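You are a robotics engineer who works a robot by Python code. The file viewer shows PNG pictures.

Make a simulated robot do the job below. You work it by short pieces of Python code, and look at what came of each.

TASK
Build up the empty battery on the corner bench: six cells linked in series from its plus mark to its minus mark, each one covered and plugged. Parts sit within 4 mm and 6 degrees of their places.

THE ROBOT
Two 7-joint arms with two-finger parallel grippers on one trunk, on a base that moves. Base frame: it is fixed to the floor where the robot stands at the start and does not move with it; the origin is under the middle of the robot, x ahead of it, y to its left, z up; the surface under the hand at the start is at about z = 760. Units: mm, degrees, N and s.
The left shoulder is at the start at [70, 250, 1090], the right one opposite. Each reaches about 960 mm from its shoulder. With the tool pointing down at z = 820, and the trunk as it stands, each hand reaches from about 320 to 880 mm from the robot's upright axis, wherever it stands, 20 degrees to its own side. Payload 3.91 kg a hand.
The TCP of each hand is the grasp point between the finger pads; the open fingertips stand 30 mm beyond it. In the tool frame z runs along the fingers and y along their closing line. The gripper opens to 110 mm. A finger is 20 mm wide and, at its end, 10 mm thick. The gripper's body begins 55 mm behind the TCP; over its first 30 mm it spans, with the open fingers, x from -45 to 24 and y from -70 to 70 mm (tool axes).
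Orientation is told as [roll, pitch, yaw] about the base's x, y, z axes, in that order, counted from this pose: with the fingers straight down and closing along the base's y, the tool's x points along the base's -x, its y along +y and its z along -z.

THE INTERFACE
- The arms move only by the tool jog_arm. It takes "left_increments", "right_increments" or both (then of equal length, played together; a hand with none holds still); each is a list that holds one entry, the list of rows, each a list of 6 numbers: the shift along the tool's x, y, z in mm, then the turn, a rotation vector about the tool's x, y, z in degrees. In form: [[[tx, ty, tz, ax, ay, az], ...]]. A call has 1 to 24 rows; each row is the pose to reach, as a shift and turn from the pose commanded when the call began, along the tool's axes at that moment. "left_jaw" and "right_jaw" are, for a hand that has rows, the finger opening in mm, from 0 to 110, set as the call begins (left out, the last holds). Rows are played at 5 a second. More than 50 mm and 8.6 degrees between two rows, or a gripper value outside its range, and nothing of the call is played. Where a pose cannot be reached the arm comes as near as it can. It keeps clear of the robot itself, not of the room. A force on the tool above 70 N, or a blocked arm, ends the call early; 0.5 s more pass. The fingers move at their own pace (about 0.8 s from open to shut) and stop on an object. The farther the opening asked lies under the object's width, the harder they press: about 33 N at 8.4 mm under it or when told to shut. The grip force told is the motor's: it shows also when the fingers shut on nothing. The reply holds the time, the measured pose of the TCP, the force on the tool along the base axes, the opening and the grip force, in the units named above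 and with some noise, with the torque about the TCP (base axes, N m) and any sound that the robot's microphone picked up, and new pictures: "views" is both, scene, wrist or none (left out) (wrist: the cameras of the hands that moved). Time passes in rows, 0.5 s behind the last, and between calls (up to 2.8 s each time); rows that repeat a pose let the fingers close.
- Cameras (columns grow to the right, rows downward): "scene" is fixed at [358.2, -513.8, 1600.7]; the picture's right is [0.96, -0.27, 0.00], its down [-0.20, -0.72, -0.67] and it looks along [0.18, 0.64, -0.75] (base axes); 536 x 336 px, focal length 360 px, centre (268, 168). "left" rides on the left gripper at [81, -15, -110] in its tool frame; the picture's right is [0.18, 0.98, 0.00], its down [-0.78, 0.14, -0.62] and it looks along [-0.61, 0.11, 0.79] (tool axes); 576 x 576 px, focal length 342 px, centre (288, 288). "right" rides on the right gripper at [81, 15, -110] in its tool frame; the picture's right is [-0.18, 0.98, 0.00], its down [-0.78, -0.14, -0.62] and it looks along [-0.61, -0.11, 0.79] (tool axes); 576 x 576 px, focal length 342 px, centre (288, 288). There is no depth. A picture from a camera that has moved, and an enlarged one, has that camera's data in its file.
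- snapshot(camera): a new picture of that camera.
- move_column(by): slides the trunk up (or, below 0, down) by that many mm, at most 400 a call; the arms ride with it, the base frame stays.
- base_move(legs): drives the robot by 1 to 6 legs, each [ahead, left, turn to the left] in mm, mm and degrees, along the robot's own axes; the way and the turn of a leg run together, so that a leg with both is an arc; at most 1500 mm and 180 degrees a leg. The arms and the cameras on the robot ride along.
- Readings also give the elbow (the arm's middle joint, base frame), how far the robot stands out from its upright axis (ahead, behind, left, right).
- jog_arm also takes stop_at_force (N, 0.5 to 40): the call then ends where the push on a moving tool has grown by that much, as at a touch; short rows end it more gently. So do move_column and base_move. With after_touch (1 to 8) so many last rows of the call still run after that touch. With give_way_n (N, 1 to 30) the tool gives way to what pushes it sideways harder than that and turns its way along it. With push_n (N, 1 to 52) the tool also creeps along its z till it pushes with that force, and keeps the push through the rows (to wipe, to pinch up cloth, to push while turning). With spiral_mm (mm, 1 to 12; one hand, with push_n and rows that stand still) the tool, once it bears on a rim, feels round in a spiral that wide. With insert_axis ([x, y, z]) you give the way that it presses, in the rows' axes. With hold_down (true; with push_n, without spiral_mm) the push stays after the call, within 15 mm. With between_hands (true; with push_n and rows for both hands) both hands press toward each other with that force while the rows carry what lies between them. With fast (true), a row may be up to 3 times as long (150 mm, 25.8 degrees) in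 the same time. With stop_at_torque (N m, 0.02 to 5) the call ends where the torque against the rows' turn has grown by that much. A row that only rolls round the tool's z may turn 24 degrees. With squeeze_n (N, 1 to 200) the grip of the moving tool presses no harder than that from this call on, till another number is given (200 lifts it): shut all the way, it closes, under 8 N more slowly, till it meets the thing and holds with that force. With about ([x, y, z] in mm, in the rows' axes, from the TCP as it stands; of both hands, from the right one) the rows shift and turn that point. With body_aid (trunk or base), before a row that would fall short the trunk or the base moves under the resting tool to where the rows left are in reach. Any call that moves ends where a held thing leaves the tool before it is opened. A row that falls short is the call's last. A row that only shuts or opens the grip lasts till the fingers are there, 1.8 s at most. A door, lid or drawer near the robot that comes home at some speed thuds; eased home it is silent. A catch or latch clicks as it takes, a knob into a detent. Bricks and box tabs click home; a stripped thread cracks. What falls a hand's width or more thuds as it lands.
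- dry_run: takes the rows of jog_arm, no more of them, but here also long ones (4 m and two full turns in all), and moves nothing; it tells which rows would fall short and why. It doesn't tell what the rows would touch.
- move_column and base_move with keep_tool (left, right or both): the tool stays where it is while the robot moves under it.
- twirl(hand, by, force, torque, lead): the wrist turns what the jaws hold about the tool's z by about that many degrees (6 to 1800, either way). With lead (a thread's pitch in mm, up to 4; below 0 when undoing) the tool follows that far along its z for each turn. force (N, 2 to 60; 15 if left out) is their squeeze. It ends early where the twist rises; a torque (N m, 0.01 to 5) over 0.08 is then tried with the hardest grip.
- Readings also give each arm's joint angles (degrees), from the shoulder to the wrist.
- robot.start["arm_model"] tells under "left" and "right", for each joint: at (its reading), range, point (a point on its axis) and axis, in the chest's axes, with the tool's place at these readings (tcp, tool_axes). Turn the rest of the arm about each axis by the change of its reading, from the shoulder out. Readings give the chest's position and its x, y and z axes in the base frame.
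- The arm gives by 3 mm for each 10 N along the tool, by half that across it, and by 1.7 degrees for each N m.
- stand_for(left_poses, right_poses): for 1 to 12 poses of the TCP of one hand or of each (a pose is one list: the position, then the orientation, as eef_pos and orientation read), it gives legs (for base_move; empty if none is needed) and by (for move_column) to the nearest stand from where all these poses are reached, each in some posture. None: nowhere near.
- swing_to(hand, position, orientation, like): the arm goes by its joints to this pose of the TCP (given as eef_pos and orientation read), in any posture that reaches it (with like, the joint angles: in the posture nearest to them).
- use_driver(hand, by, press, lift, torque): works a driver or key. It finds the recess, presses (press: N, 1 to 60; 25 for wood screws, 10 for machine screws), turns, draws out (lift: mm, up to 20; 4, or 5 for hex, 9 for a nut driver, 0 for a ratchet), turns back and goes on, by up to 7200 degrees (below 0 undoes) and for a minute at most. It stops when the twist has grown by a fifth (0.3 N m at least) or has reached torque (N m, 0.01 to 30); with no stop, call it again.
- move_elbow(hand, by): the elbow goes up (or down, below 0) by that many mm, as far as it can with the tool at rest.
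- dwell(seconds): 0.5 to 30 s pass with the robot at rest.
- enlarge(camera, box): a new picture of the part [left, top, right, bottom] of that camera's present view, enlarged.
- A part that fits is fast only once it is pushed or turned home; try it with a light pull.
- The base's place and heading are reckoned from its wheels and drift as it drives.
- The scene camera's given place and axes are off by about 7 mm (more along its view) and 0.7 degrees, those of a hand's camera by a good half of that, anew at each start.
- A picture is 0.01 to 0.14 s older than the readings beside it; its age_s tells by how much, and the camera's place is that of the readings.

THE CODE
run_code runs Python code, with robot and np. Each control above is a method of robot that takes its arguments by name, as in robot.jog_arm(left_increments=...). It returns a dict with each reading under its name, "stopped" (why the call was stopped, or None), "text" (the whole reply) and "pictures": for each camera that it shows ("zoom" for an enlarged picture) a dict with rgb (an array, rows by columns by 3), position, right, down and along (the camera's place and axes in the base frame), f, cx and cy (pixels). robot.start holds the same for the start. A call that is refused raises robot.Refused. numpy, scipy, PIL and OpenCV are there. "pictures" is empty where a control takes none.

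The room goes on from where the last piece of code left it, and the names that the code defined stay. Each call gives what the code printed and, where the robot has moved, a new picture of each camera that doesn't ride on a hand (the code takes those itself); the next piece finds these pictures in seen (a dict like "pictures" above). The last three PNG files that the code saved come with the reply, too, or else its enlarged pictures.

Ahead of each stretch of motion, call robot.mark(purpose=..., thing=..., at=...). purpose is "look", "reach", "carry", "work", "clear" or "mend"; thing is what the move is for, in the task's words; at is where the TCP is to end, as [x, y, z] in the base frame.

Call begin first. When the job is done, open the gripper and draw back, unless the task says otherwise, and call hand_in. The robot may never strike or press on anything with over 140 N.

Request:
begin()

```text
The code runs in /workdir/runs/start0.
time: 0.0
left_eef_pos: [446.7, 443.1, 1066.7]
left_orientation: [-0.1, 0.2, 0.0]
left_force: [-0.1, -0.8, -0.4]
left_torque: [-0.01, -0.01, -0.02]
left_opening: 110.3
left_gripper_force: 0.0
left_joint angles: [88.9, 77.6, -61.0, 114.4, 101.9, -115.3, 39.4]
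left_elbow: [173.0, 636.7, 1098.4]
right_eef_pos: [575.9, 41.8, 1108.2]
right_orientation: [-0.1, 0.2, 0.0]
right_force: [0.2, -0.2, 0.5]
right_torque: [0.02, 0.01, -0.01]
right_opening: 110.1
right_gripper_force: 0.0
right_joint angles: [98.8, 7.8, -69.9, 80.0, -84.8, 112.3, -105.3]
right_elbow: [464.7, -287.4, 1157.6]
trunk travel left (down, up): [-525.0, 415.0]
robot x, y, heading: [2.1, 1.7, -0.1]
stands out: [625.0, 290.0, 716.0, 361.0]
chest position: [4.2, 2.2, 1089.2]
chest axes: [[1.0, 0.0, -0.0036], [0.0, 1.0, -0.0018], [0.0036, 0.0018, 1.0]]
at 0 s; pictures: scene
```

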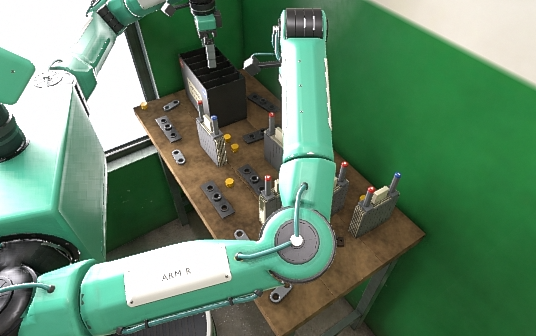

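```python
from PIL import Image
import json
print(robot.start.keys())
print({k:v for k,v in robot.start.items() if k not in ('pictures','text')})
def save(p,name):
    Image.fromarray(p['rgb']).save(name)
P0={}
for c in ['left','right']:
    r=robot.snapshot(camera=c)
    p=r['pictures'][c]; P0[c]=p
    print({k:v for k,v in p.items() if k!='rgb'})
    Image.fromarray(p['rgb']).resize((1152,1152),Image.LANCZOS).save(c+'0.png')
r=robot.enlarge(camera='scene',box=[120,20,440,330])
p=r['pictures']['zoom'];print(p['rgb'].shape,{k:v for k,v in p.items() if k!='rgb'})
save(p,'z.png')
```

```text
dict_keys(['stopped', 'text', 'time', 'left_eef_pos', 'left_orientation', 'left_force', 'left_torque', 'left_opening', 'left_gripper_force', 'left_joint angles', 'left_elbow', 'right_eef_pos', 'right_orientation', 'right_force', 'right_torque', 'right_opening', 'right_gripper_force', 'right_joint angles', 'right_elbow', 'trunk travel left (down, up)', 'robot x, y, heading', 'stands out', 'chest position', 'chest axes', 'pictures', 'arm_model'])
{'stopped': None, 'time': 0.0, 'left_eef_pos': [446.7, 443.1, 1066.7], 'left_orientation': [-0.1, 0.2, 0.0], 'left_force': [-0.1, -0.8, -0.4], 'left_torque': [-0.01, -0.01, -0.02], 'left_opening': 110.3, 'left_gripper_force': 0.0, 'left_joint angles': [88.9, 77.6, -61.0, 114.4, 101.9, -115.3, 39.4], 'left_elbow': [173.0, 636.7, 1098.4], 'right_eef_pos': [575.9, 41.8, 1108.2], 'right_orientation': [-0.1, 0.2, 0.0], 'right_force': [0.2, -0.2, 0.5], 'right_torque': [0.02, 0.01, -0.01], 'right_opening': 110.1, 'right_gripper_force': 0.0, 'right_joint angles': [98.8, 7.8, -69.9, 80.0, -84.8, 112.3, -105.3], 'right_elbow': [464.7, -287.4, 1157.6], 'trunk travel left (down, up)': [-525.0, 415.0], 'robot x, y, heading': [2.1, 1.7, -0.1], 'stands out':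 [625.0, 290.0, 716.0, 361.0], 'chest position': [4.2, 2.2, 1089.2], 'chest axes': [[1.0, 0.0, -0.0036], [0.0, 1.0, -0.0018], [0.0036, 0.0018, 1.0]], 'arm_model': {'left': {'at': [88.85, 77.6, -60.99, 114.35, 101.92, -115.25, 39.36], 'range': [[-66.0, 170.0], [-23.0, 147.0], [-147.0, 147.0], [2.0, 144.0], [-164.0, 164.0], [-115.0, 115.0], [-172.0, 172.0]], 'point': [[66.0, 172.4, 0.9], [66.0, 248.0, 1.0], [91.8, 365.2, 0.8], [169.2, 634.9, 9.7], [262.7, 583.1, 64.4], [438.0, 438.5, 172.5], [438.3, 438.7, 117.5]], 'axis': [[0.0, -1.0, -0.0018], [0.0164, -0.0018, 0.9999], [-0.2147, -0.9767, 0.0018], [0.4592, -0.1026, -0.8824], [-0.6967, 0.5746, -0.4294], [-0.634, -0.7733, -0.0061], [-0.0062, -0.0027, 1.0]], 'slides': [False, False, False, False, False, False, False], 'tcp': [439.2, 439.1, -17.5], 'tool_axes': [[-1.0, -0.0002, -0.0062], [-0.0002, 1.0, 0.0027], [0.0062, 0.0027, -1.0]]}, 'right': {'at': [98.78, 7.77, -69.89, 79.96, -84.79, 112.27, -105.26], 'range': [[-66.0, 170.0], [-23.0, 147.0], [-147.0, 147.0], [2.0, 144.0], [-164.0, 164.0], [-115.0, 115.0], [-172.0, 172.0]], 'point': [[66.0, -176.4, 0.3], [66.0, -252.0, 0.1], [183.5, -268.2, 18.7], [458.9, -287.6, 69.2], [506.5, -187.9, 116.3], [567.2, 36.5, 212.5], [567.5, 36.6, 157.5]], 'axis': [[0.0, -1.0, -0.0018], [0.1563, 0.0018, -0.9877], [0.9786, -0.1355, 0.1546], [-0.1927, -0.3424, 0.9196], [0.2412, 0.8919, 0.3826], [-0.9647, 0.2632, -0.0054], [0.0063, 0.0025, -1.0]], 'slides': [False, False, False, False, False, False, False], 'tcp': [568.4, 37.0, 22.5], 'tool_axes': [[-1.0, 0.0, -0.0063], [0.0, 1.0, 0.0025], [0.0063, 0.0025, -1.0]]}}}
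{'position': array([ 366.4,  428.2, 1176.5]), 'right': array([-0.1772,  0.9842,  0.001 ]), 'down': array([0.7765, 0.1392, 0.6146]), 'along': array([ 0.6047,  0.1096, -0.7889]), 'f': 341.7, 'cx': 288.0, 'cy': 288.0, 'age_s': 0.102}
{'position': array([ 496.2,   55. , 1219. ]), 'right': array([ 1.776e-01,  9.841e-01, -7.000e-04]), 'down': array([ 0.7765, -0.1398,  0.6145]), 'along': array([ 0.6045, -0.1097, -0.789 ]), 'f': 341.7, 'cx': 288.0, 'cy': 288.0, 'age_s': 0.131}
(336, 536, 3) {'position': array([ 358.2, -513.8, 1600.7]), 'right': array([ 0.9629, -0.2698,  0.    ]), 'down': array([-0.2011, -0.7177, -0.6666]), 'along': array([ 0.1799,  0.6419, -0.7454]), 'f': 390.2, 'cx': 255.0, 'cy': 160.4, 'age_s': 0.12}
at 0 s; pictures: left0.png, right0.png, z.png
```

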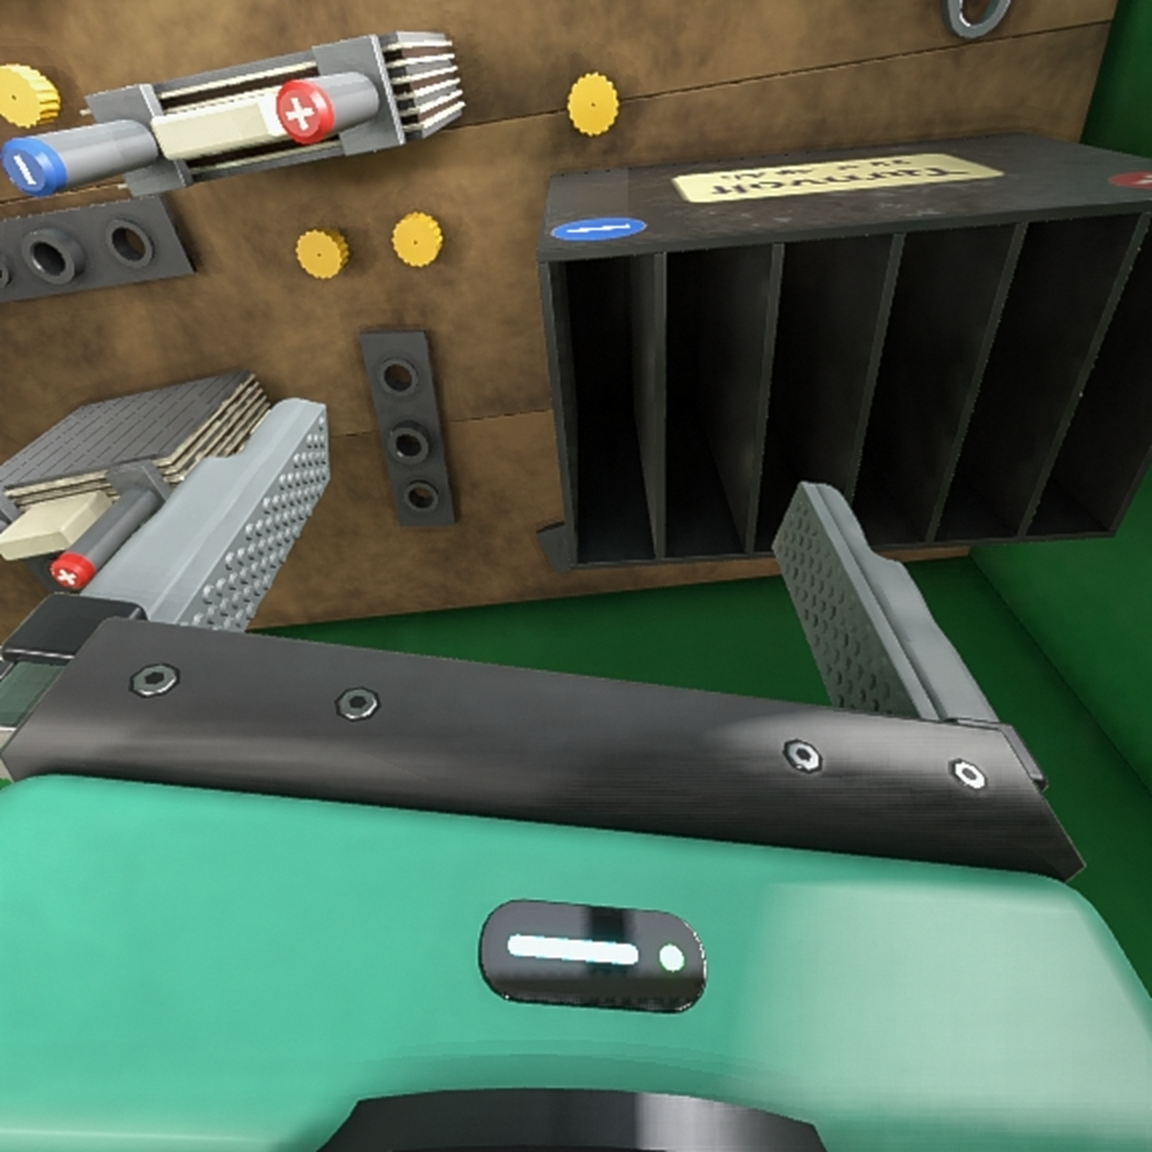

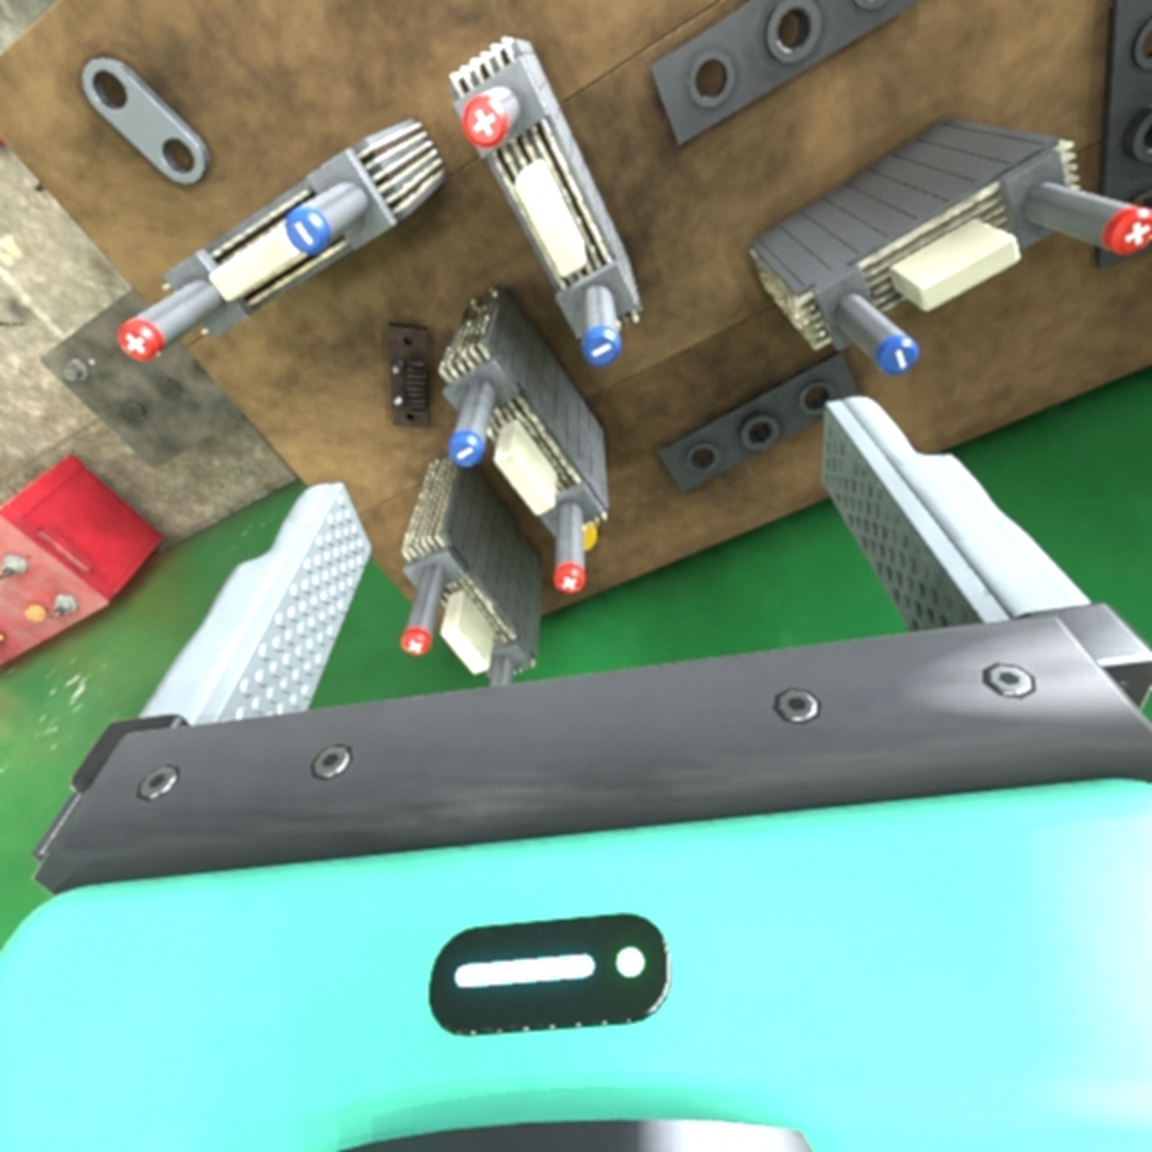

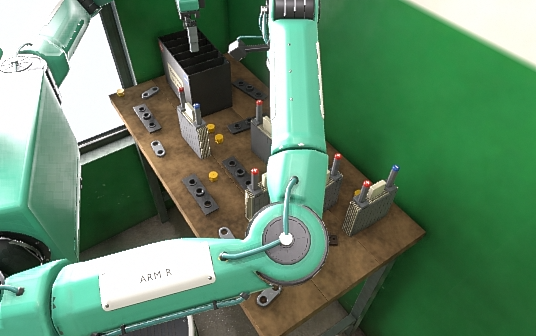

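```python
def zoom(cam,box):
    r=robot.enlarge(camera=cam,box=[int(b) for b in box]); return r['pictures']['zoom']
def mosaic(cam,x0,y0,nx,ny,w,h,name=None):
    rows=[];ps=[]
    for j in range(ny):
        row=[]
        for i in range(nx):
            p=zoom(cam,[x0+i*w,y0+j*h,x0+(i+1)*w,y0+(j+1)*h]); row.append(p['rgb']); ps.append(p)
        rows.append(np.hstack(row))
    im=np.vstack(rows)
    if name: Image.fromarray(im).save(name)
    return im,ps
im,ps=mosaic('scene',125,35,2,3,107,67,'m1.png')
for p in ps: print({k:v for k,v in p.items() if k!='rgb'})
im2,ps2=mosaic('scene',215,135,2,3,107,67,'m2.png')
```

```text
{'position': array([ 358.2, -513.8, 1600.7]), 'right': array([ 0.9629, -0.2698,  0.    ]), 'down': array([-0.2011, -0.7177, -0.6666]), 'along': array([ 0.1799,  0.6419, -0.7454]), 'f': 1803.3, 'cx': 716.3, 'cy': 666.4, 'age_s': 0.12}
{'position': array([ 358.2, -513.8, 1600.7]), 'right': array([ 0.9629, -0.2698,  0.    ]), 'down': array([-0.2011, -0.7177, -0.6666]), 'along': array([ 0.1799,  0.6419, -0.7454]), 'f': 1803.3, 'cx': 180.3, 'cy': 666.4, 'age_s': 0.12}
{'position': array([ 358.2, -513.8, 1600.7]), 'right': array([ 0.9629, -0.2698,  0.    ]), 'down': array([-0.2011, -0.7177, -0.6666]), 'along': array([ 0.1799,  0.6419, -0.7454]), 'f': 1803.3, 'cx': 716.3, 'cy': 330.8, 'age_s': 0.12}
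{'position': array([ 358.2, -513.8, 1600.7]), 'right': array([ 0.9629, -0.2698,  0.    ]), 'down': array([-0.2011, -0.7177, -0.6666]), 'along': array([ 0.1799,  0.6419, -0.7454]), 'f': 1803.3, 'cx': 180.3, 'cy': 330.8, 'age_s': 0.12}
{'position': array([ 358.2, -513.8, 1600.7]), 'right': array([ 0.9629, -0.2698,  0.    ]), 'down': array([-0.2011, -0.7177, -0.6666]), 'along': array([ 0.1799,  0.6419, -0.7454]), 'f': 1803.3, 'cx': 716.3, 'cy': -4.8, 'age_s': 0.12}
{'position': array([ 358.2, -513.8, 1600.7]), 'right': array([ 0.9629, -0.2698,  0.    ]), 'down': array([-0.2011, -0.7177, -0.6666]), 'along': array([ 0.1799,  0.6419, -0.7454]), 'f': 1803.3, 'cx': 180.3, 'cy': -4.8, 'age_s': 0.12}
at 0 s; pictures: m1.png, m2.png
```

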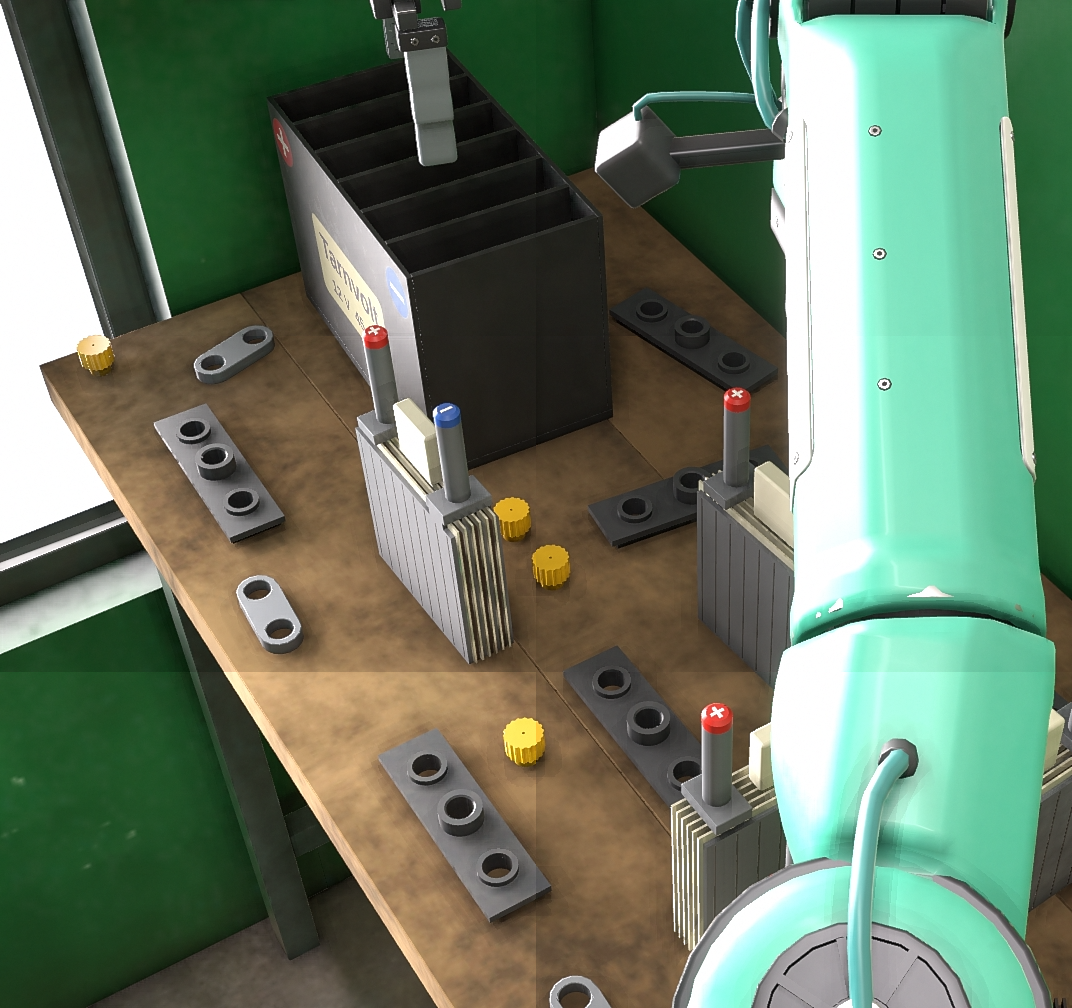

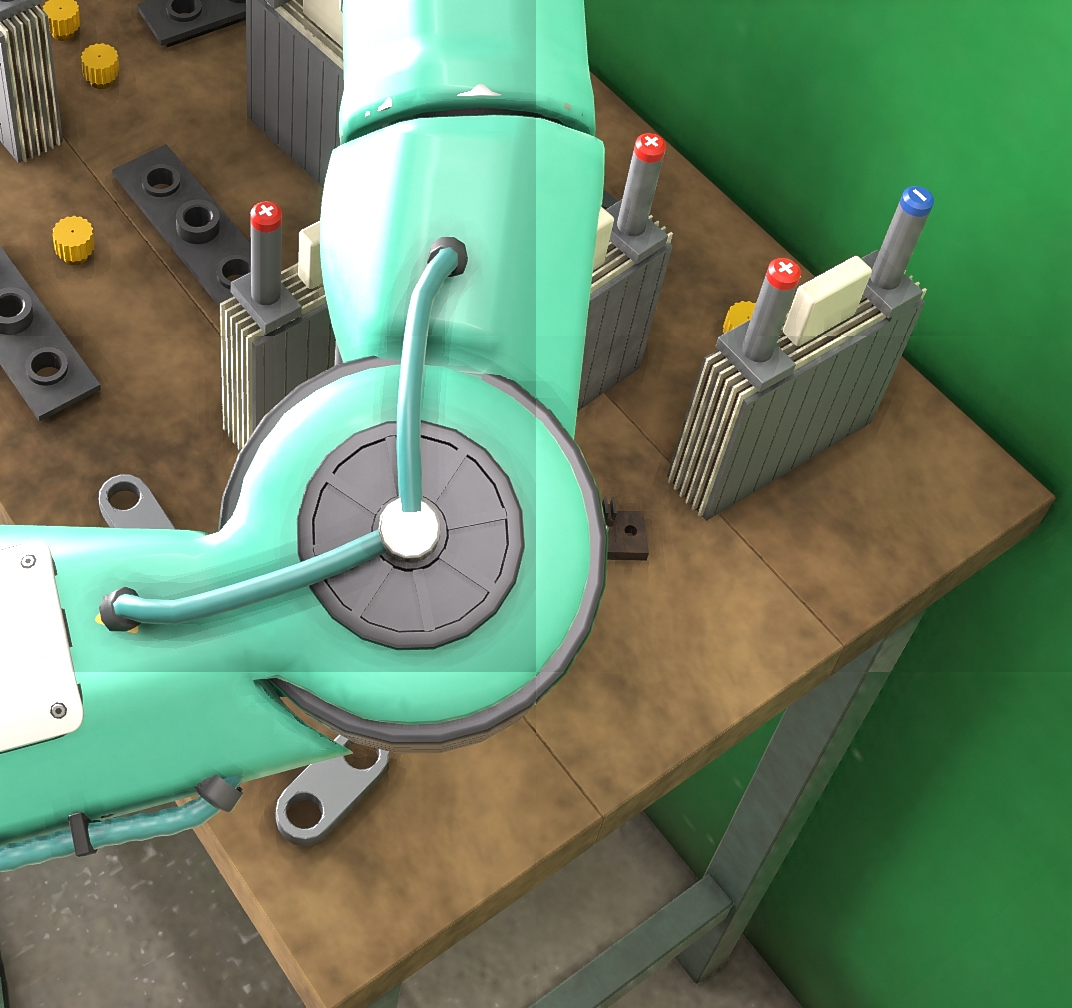

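```python
import cv2, pickle
from scipy.spatial.transform import Rotation as Rot
from scipy.optimize import least_squares
def hires(cam,x0,y0,nx,ny,w,h=None):
    h=h or w
    im,ps=mosaic(cam,x0,y0,nx,ny,w,h)
    p=dict(ps[0]); p['rgb']=im
    return p
def ray(p,u,v):
    d=p['along']+p['right']*(u-p['cx'])/p['f']+p['down']*(v-p['cy'])/p['f']
    return d/np.linalg.norm(d)
def onz(p,u,v,z):
    d=ray(p,u,v); return p['position']+d*(z-p['position'][2])/d[2]
def proj(p,X):
    X=np.asarray(X,float)-p['position']
    z=X@p['along']
    return np.stack([p['cx']+p['f']*(X@p['right'])/z,p['cy']+p['f']*(X@p['down'])/z],-1)
def tri(obs):
    A=np.zeros((3,3));b=np.zeros(3)
    for p,u,v in obs:
        d=ray(p,u,v);M=np.eye(3)-np.outer(d,d);A+=M;b+=M@p['position']
    X=np.linalg.solve(A,b)
    return X,[np.linalg.norm(np.cross(X-p['position'],ray(p,u,v))) for p,u,v in obs]
S0=hires('scene',125,35,3,5,107,67) if False else None
def scene_hi(x0=121,y0=35,nx=3,ny=5):
    return hires('scene',x0,y0,nx,ny,107,67)
S0=hires('scene',121,35,3,4,107,67)
L0=hires('left',0,0,3,2,192)
R0=hires('right',0,0,3,2,192)
for p in (S0,L0,R0): print(p['rgb'].shape,p['f'],p['cx'],p['cy'],p['position'])
save(S0,'S0.png');save(L0,'L0.png');save(R0,'R0.png')
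```

```text
(1344, 1608, 3) 1803.3 736.4 666.4 [ 358.2 -513.8 1600.7]
(1152, 1728, 3) 1025.1 864.0 864.0 [ 366.4  428.2 1176.5]
(1152, 1728, 3) 1025.1 864.0 864.0 [ 496.2   55.  1219. ]
at 0 s; pictures: S0.png, L0.png, R0.png
```

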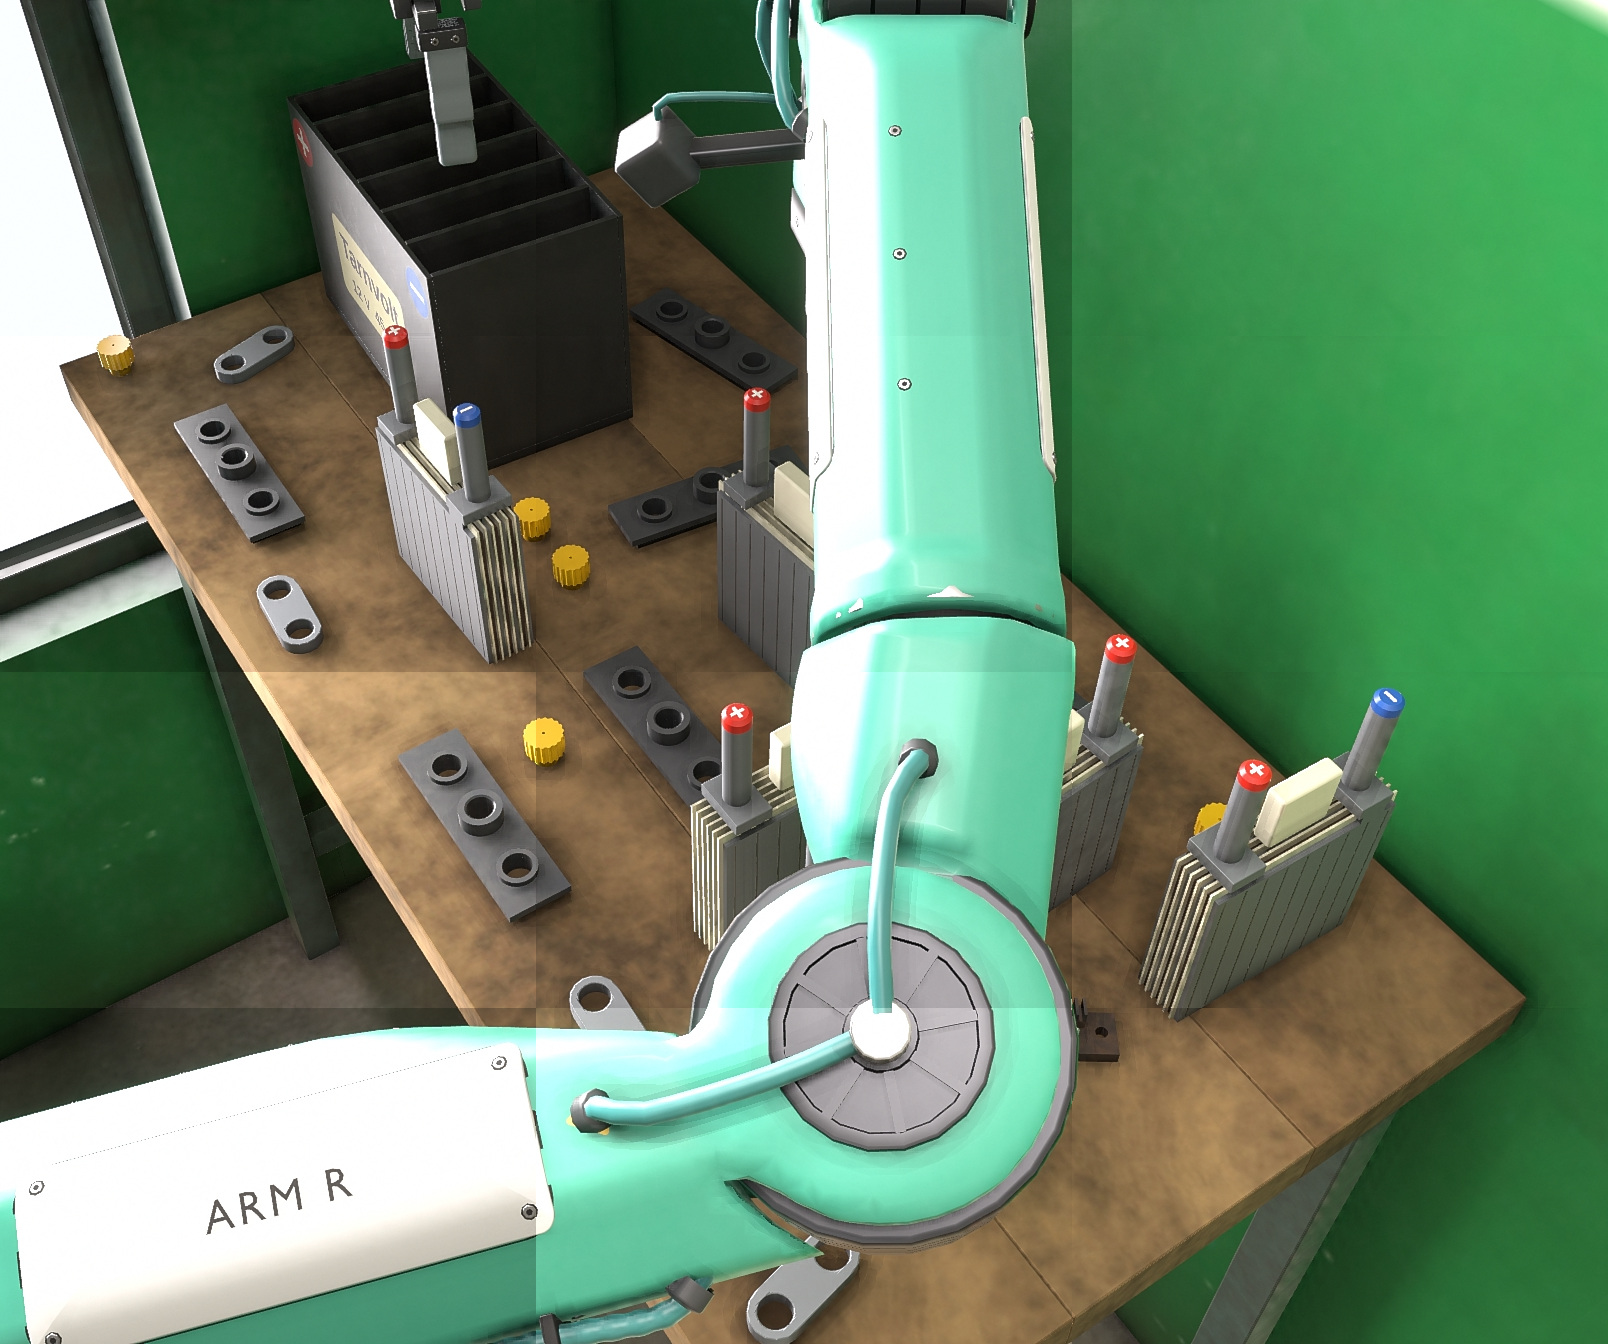

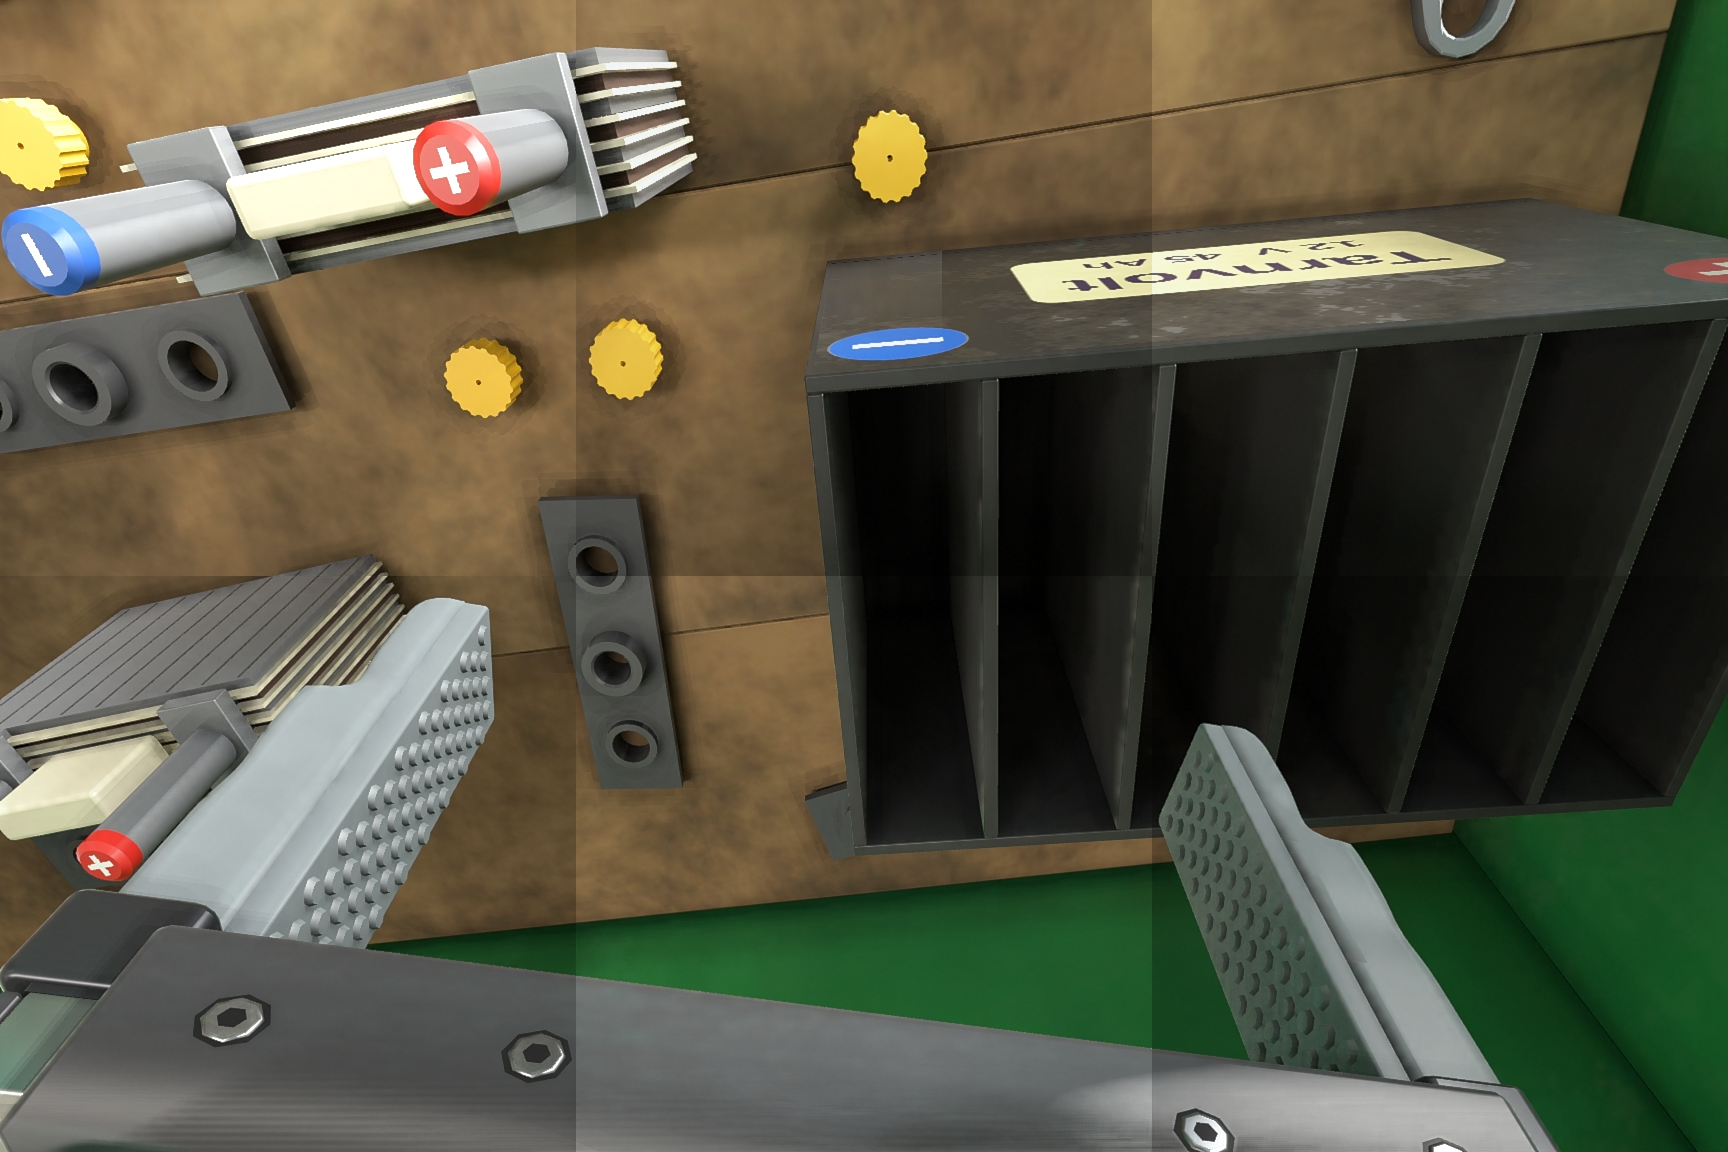

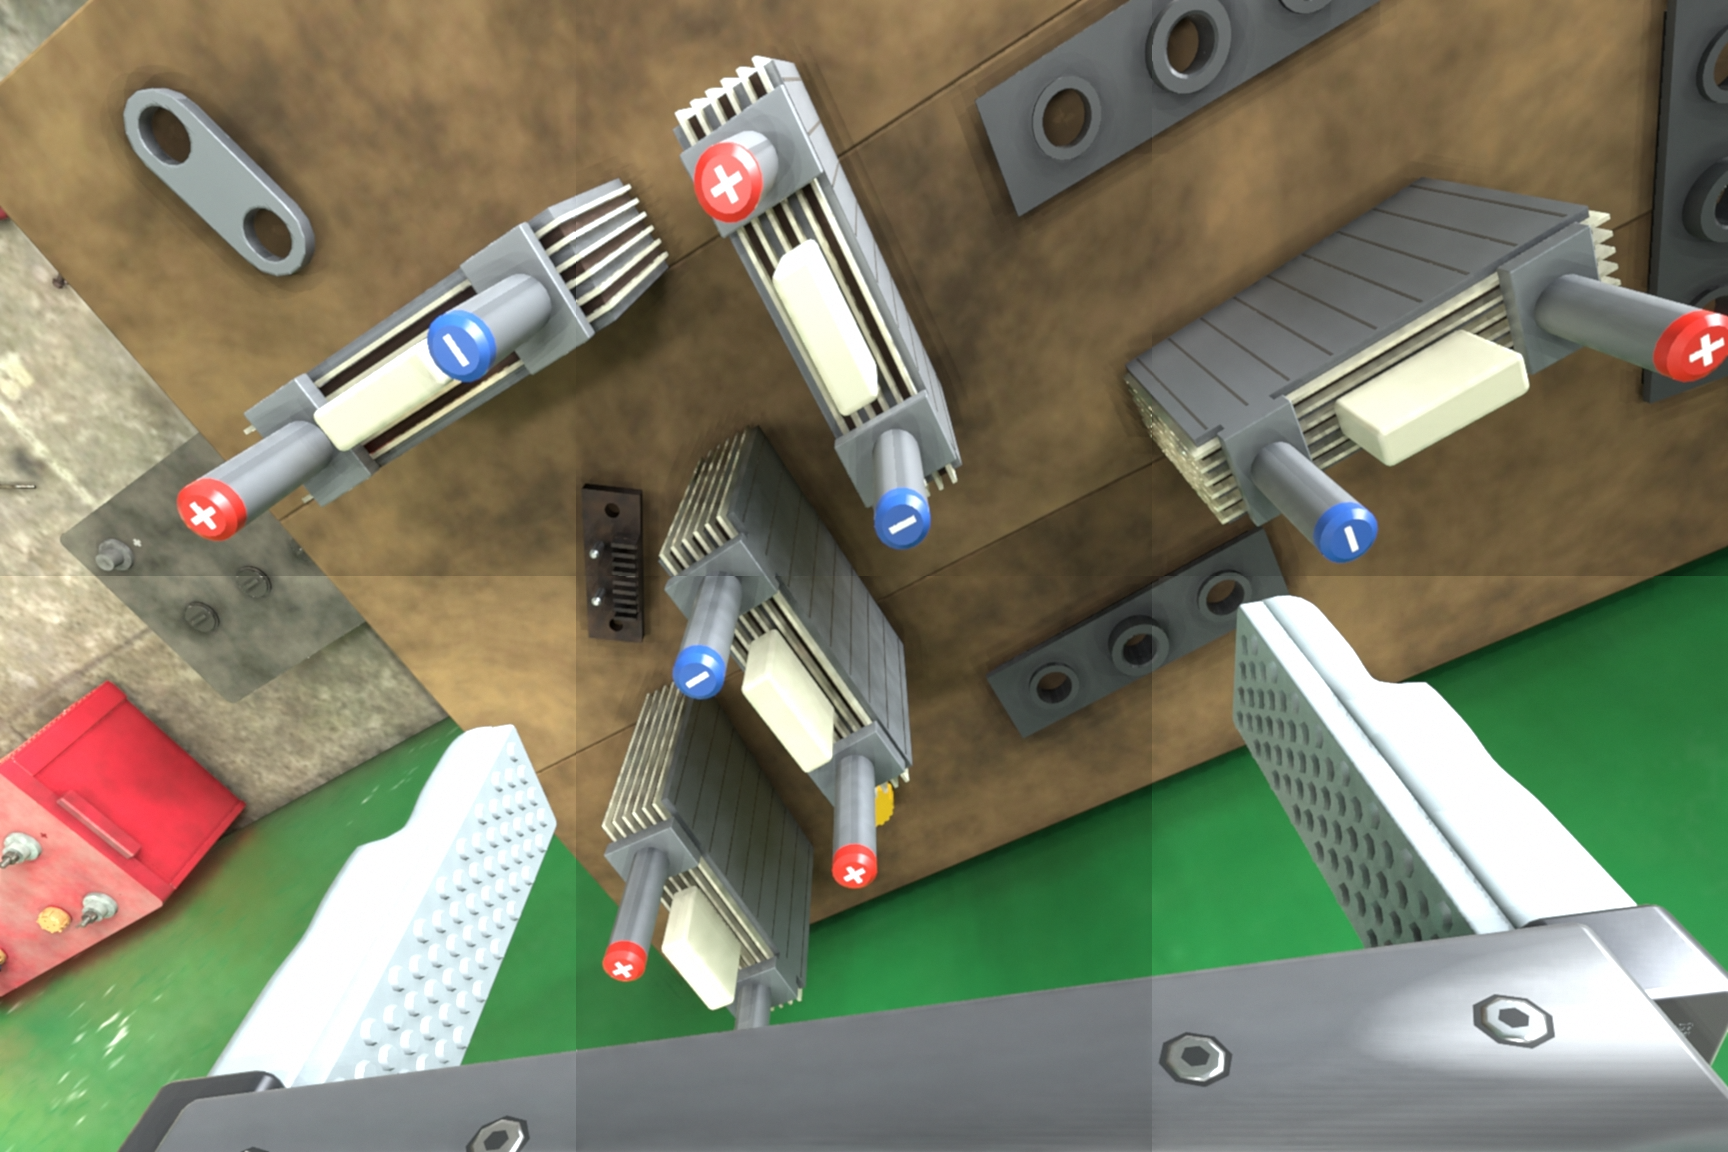

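```python
np.set_printoptions(precision=1,suppress=True,linewidth=150)
T={'A+':[(S0,396,333),(L0,449,169)],'A-':[(S0,467,411),(L0,35,255)],
'B+':[(S0,757,395),(L0,100,865),(R0,1705,350)],
'C+':[(S0,737,713),(R0,727,184)],'E+':[(S0,1121,643),(R0,853,875)],'F+':[(S0,1255,770),(R0,622,970)],
'plug1':[(S0,531,509),(L0,622,364)],'plug2':[(S0,570,557),(L0,478,382)],'plug3':[(S0,544,733),(L0,20,146)],
'caseFN':[(S0,431,276),(L0,806,377)],'caseBN':[(S0,622,215),(L0,857,856)],'caseBF':[(S0,470,55),(L0,1672,805)],
'cov1a':[(S0,654,507),(L0,596,565)],'cov1m':[(S0,711,480),(L0,611,665)],
'cov2a':[(S0,631,679),(L0,193,367)],'cov2m':[(S0,668,717),(L0,72,386),(R0,1187,46)],'cov2b':[(S0,706,771),(R0,1066,119)],
'caseFFb':[(S0,328,297),(L0,1530,199)],'tabl':[(S0,1524,997),]}
for k,o in T.items():
    if len(o)>1:
        X,e=tri(o);print(k,X,np.round(e,1))
```

```text
A+ [395.2 354.9 945.9] [0.1 0.1]
A- [423.4 274.7 945.9] [0.3 0.3]
B+ [584.  245.4 945.3] [1.  1.2 2.1]
C+ [509.9  21.3 945.7] [1.4 1.4]
E+ [703.8  12.7 949.3] [2.4 2.4]
F+ [731.5 -77.3 949.4] [2.9 2.9]
plug1 [462.6 359.6 784.5] [0.2 0.2]
plug2 [477.9 309.3 783.8] [0.1 0.1]
plug3 [432.7 170.6 782.7] [0.4 0.4]
caseFN [424.  425.6 930.4] [1.6 1.6]
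caseBN [554.3 460.2 928.5] [0.4 0.4]
caseBF [497.8 703.1 917.9] [0.6 0.6]
cov1a [543.  350.  774.3] [0.2 0.2]
cov1m [584.2 358.4 780.5] [0.8 0.8]
cov2a [493.3 205.5 774.2] [0.4 0.4]
cov2m [507.6 163.6 779.4] [2.1 1.2 3. ]
cov2b [520.7 122.2 775.6] [2.6 2.6]
caseFFb [361.9 658.9 760.7] [0.5 0.5]
at 0 s; pictures: none, as the robot has not moved
```

```python
for n,(p,u,v,z) in {'bench far front':(S0,60,368,760),'bench far back L':(L0,1455,830,760),'far edge L':(L0,1620,215,760),'far edge L2':(L0,1675,0,760),
 'near back':(S0,1524,997,760),'back edge':(S0,1065,575,760),'front edge':(S0,480,1010,760),'R nearfront':(R0,0,85,760),'R near':(R0,280,520,760),'R back':(R0,1728,548,760),
 'plug far':(S0,115,346,784),'plugL':(L0,889,158,784),'plugR':(S0,1213,812,784),'plugR2':(R0,872,805,784),
 'link1a':(S0,231,362,768),'link1b':(S0,277,335,768),'link2a':(S0,277,588,768),'link2b':(S0,301,628,768),'link3a':(S0,594,995,768),'link4a':(S0,773,1309,768),'link4b':(S0,833,1255,768),
 'link4aR':(R0,165,135,768),'link4bR':(R0,267,235,768),
 'cov3a':(S0,213,429,774),'cov3b':(S0,260,499,774),'cov4a':(S0,448,765,774),'cov4b':(S0,517,864,774),'cov5a':(S0,671,307,774),'cov5b':(S0,753,359,774),
 'cov6a':(R0,1053,686,774),'cov6b':(R0,1224,593,774),'cov1b':(L0,632,745,774),
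 'D-':(R0,455,350,946),'D+':(R0,204,515,946),'E-':(R0,697,680,946),'E+':(R0,853,875,946),'F+':(R0,622,970,946),'F+S':(S0,1255,770,946),'F-':(S0,1388,697,946),'C-':(R0,902,525,946),'C+':(R0,727,184,946),'B-':(R0,1352,538,946),'B+':(R0,1705,350,946),'junk':(R0,612,560,765)}.items():
    print(n,onz(p,u,v,z))
im,ps=mosaic('scene',0,0,2,2,134,84,'a.png')
im,ps=mosaic('scene',60,120,2,2,134,84,'b.png')
```

```text
bench far front [162.3 627.1 760. ]
bench far back L [612.  774.5 760. ]
far edge L [360.2 692.6 760. ]
far edge L2 [305.8 674.  760. ]
near back [ 904.3 -133.5  760. ]
back edge [790.1 229.4 760. ]
front edge [362.7  10.  760. ]
R nearfront [ 446.7 -249.5  760. ]
R near [ 608.2 -232.6  760. ]
R back [737.6 412.6 760. ]
plug far [206.9 609.6 784. ]
plugL [387.6 440.4 784. ]
plugR [785.5  10.1 784. ]
plugR2 [792.3   5.4 784. ]
link1a [284.5 589.7 768. ]
link1b [320.2 612.5 768. ]
link2a [292.3 348.4 768. ]
link2b [303.2 308.8 768. ]
link3a [422.8  -2.4 768. ]
link4a [ 466.5 -191.3  768. ]
link4b [ 501.6 -173.8  768. ]
link4aR [ 470.9 -195.7  768. ]
link4bR [ 505.7 -176.   768. ]
cov3a [266.3 510.3 774. ]
cov3b [290.7 429.3 774. ]
cov4a [374.  169.1 774. ]
cov4b [399.3  88.3 774. ]
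cov5a [608.  558.8 774. ]
cov5b [650.1 483.  774. ]
cov6a [745.8 102.7 774. ]
cov6b [712.  182.6 774. ]
cov1b [625.9 367.7 774. ]
D- [532.1 -52.6 946. ]
D+ [ 558.  -135.4  946. ]
E- [628.6 -19.4 946. ]
E+ [709.4  12.5 946. ]
F+ [738.2 -79.2 946. ]
F+S [730.2 -76.8 946. ]
F- [811.9 -53.3 946. ]
C- [593.7  47.6 946. ]
C+ [511.2  21.1 946. ]
B- [618.8 166.8 946. ]
B+ [585.9 245.9 946. ]
junk [650.7 -90.  765. ]
at 0 s; pictures: a.png, b.png
```

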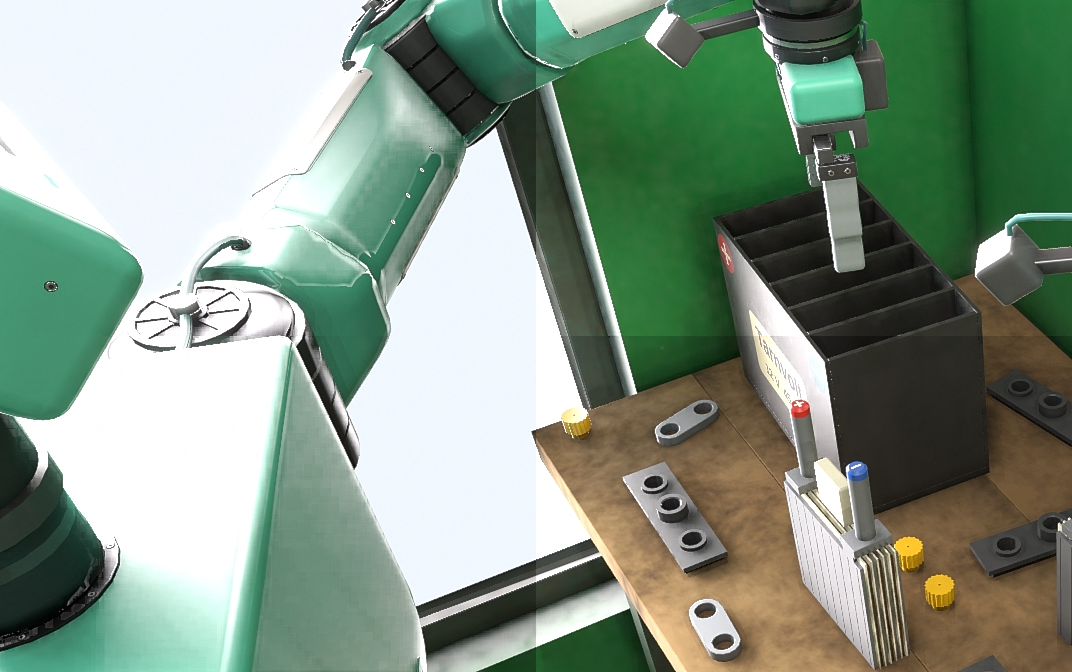

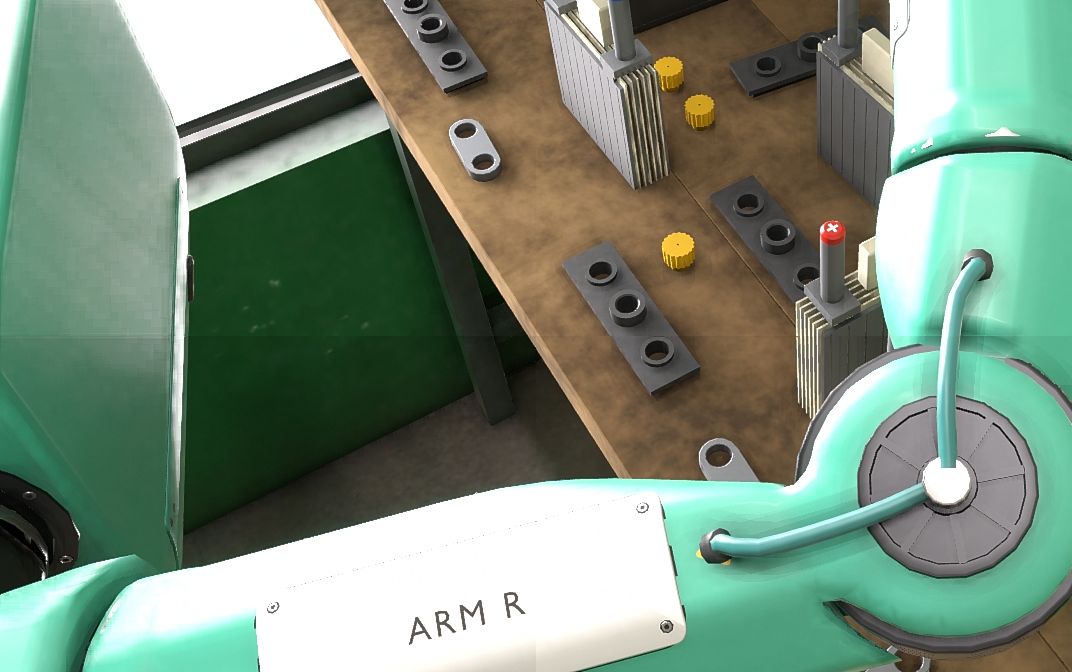

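```python
Sc=robot.start['pictures']['scene']
print(onz(Sc,60+188/4,120+532/4,0),onz(Sc,60+475/4,120+392/4,0))
# wall corner line: intersection of two planes
def plane(p,a,b):
    n=np.cross(ray(p,*a),ray(p,*b));n/=np.linalg.norm(n);return n,n@p['position']
n1,d1=plane(S0,(616,10),(616,110));n2,d2=plane(L0,(1455,832),(1695,1150))
for z in (0,500,760,1000,1200):
    print(z,np.linalg.solve(np.array([n1[:2],n2[:2]]),np.array([d1-n1[2]*z,d2-n2[2]*z])))
ub=np.array([np.cos(np.radians(18)),np.sin(np.radians(18))]);vb=np.array([-ub[1],ub[0]])
for q in [(162,627),(612,774.5),(904,-133.5),(173,637)]: print(q,np.dot(q,ub),np.dot(q,vb))
for q in (onz(Sc,60+188/4,120+532/4,0),onz(Sc,60+475/4,120+392/4,0)): print(q[:2]@ub,q[:2]@vb)
print(robot.start['text'])
import inspect
print([m for m in dir(robot) if not m.startswith('_')])
```

```text
[-170.5  537.8    0. ] [192.5 649.7   0. ]
0 [562.7 715.1]
500 [598.1 757.7]
760 [616.5 779.9]
1000 [633.5 800.3]
1200 [647.7 817.3]
(162, 627) 347.8248111129069 546.2516826283198
(612, 774.5) 821.3802501160307 547.4748713131286
(904, -133.5) 818.5013219817633 -406.31740784035543
(173, 637) 361.376602735903 552.3630608531469
3.99138092343418 564.1856014258829
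383.841463705248 558.4230576465633
time: 0.0
left_eef_pos: [446.7, 443.1, 1066.7]
left_orientation: [-0.1, 0.2, 0.0]
left_force: [-0.1, -0.8, -0.4]
left_torque: [-0.01, -0.01, -0.02]
left_opening: 110.3
left_gripper_force: 0.0
left_joint angles: [88.9, 77.6, -61.0, 114.4, 101.9, -115.3, 39.4]
left_elbow: [173.0, 636.7, 1098.4]
right_eef_pos: [575.9, 41.8, 1108.2]
right_orientation: [-0.1, 0.2, 0.0]
right_force: [0.2, -0.2, 0.5]
right_torque: [0.02, 0.01, -0.01]
right_opening: 110.1
right_gripper_force: 0.0
right_joint angles: [98.8, 7.8, -69.9, 80.0, -84.8, 112.3, -105.3]
right_elbow: [464.7, -287.4, 1157.6]
trunk travel left (down, up): [-525.0, 415.0]
robot x, y, heading: [2.1, 1.7, -0.1]
stands out: [625.0, 290.0, 716.0, 361.0]
chest position: [4.2, 2.2, 1089.2]
chest axes: [[1.0, 0.0, -0.0036], [0.0, 1.0, -0.0018], [0.0036, 0.0018, 1.0]]
['Refused', 'start']
at 0 s; pictures: none, as the robot has not moved
```

```python
U3=np.array([ub[0],ub[1],0]);V3=np.array([vb[0],vb[1],0]);Z3=np.array([0,0,1.])
def onplane(p,u,v,n,d):
    r=ray(p,u,v);return p['position']+r*(d-n@p['position'])/(n@r)
def uvz(X): X=np.asarray(X,float); return np.array([X@U3,X@V3,X[2]])
for px in [(190,315),(92,0)]: print('reveal',uvz(onplane(S0,*px,V3,560)))
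for px in [(188,210),(390,130)]:
    X=onplane(Sc,60+px[0]/4,120+px[1]/4,V3,560);print('sill edge',uvz(X))
for px in [(188,180),(380,103)]: print('sill in',uvz(onz(Sc,60+px[0]/4,120+px[1]/4,X[2])))
p=hires('scene',40,0,2,2,90,56);save(p,'a.png');Sa=p
p=hires('scene',150,0,2,2,90,56);save(p,'b.png');Sb=p
p=hires('left',0,240,3,2,192,168);save(p,'c.png');print(p['rgb'].shape)
r=robot.dry_run(left_increments=[[[0,-100,0,0,0,0]]]);print(r)
```

```text
reveal [453.6 560.  754.9]
reveal [ 447.   560.  1011.6]
sill edge [170.3 560.  501.5]
sill edge [385.1 560.  495.3]
sill in [182.8 607.7 495.3]
sill in [391.8 604.9 495.3]
(1152, 1728, 3)
{'stopped': None, 'text': 'every row is in reach', 'every row is in reach': '', 'pictures': {}}
at 0 s; pictures: scene, a.png, b.png, c.png
```

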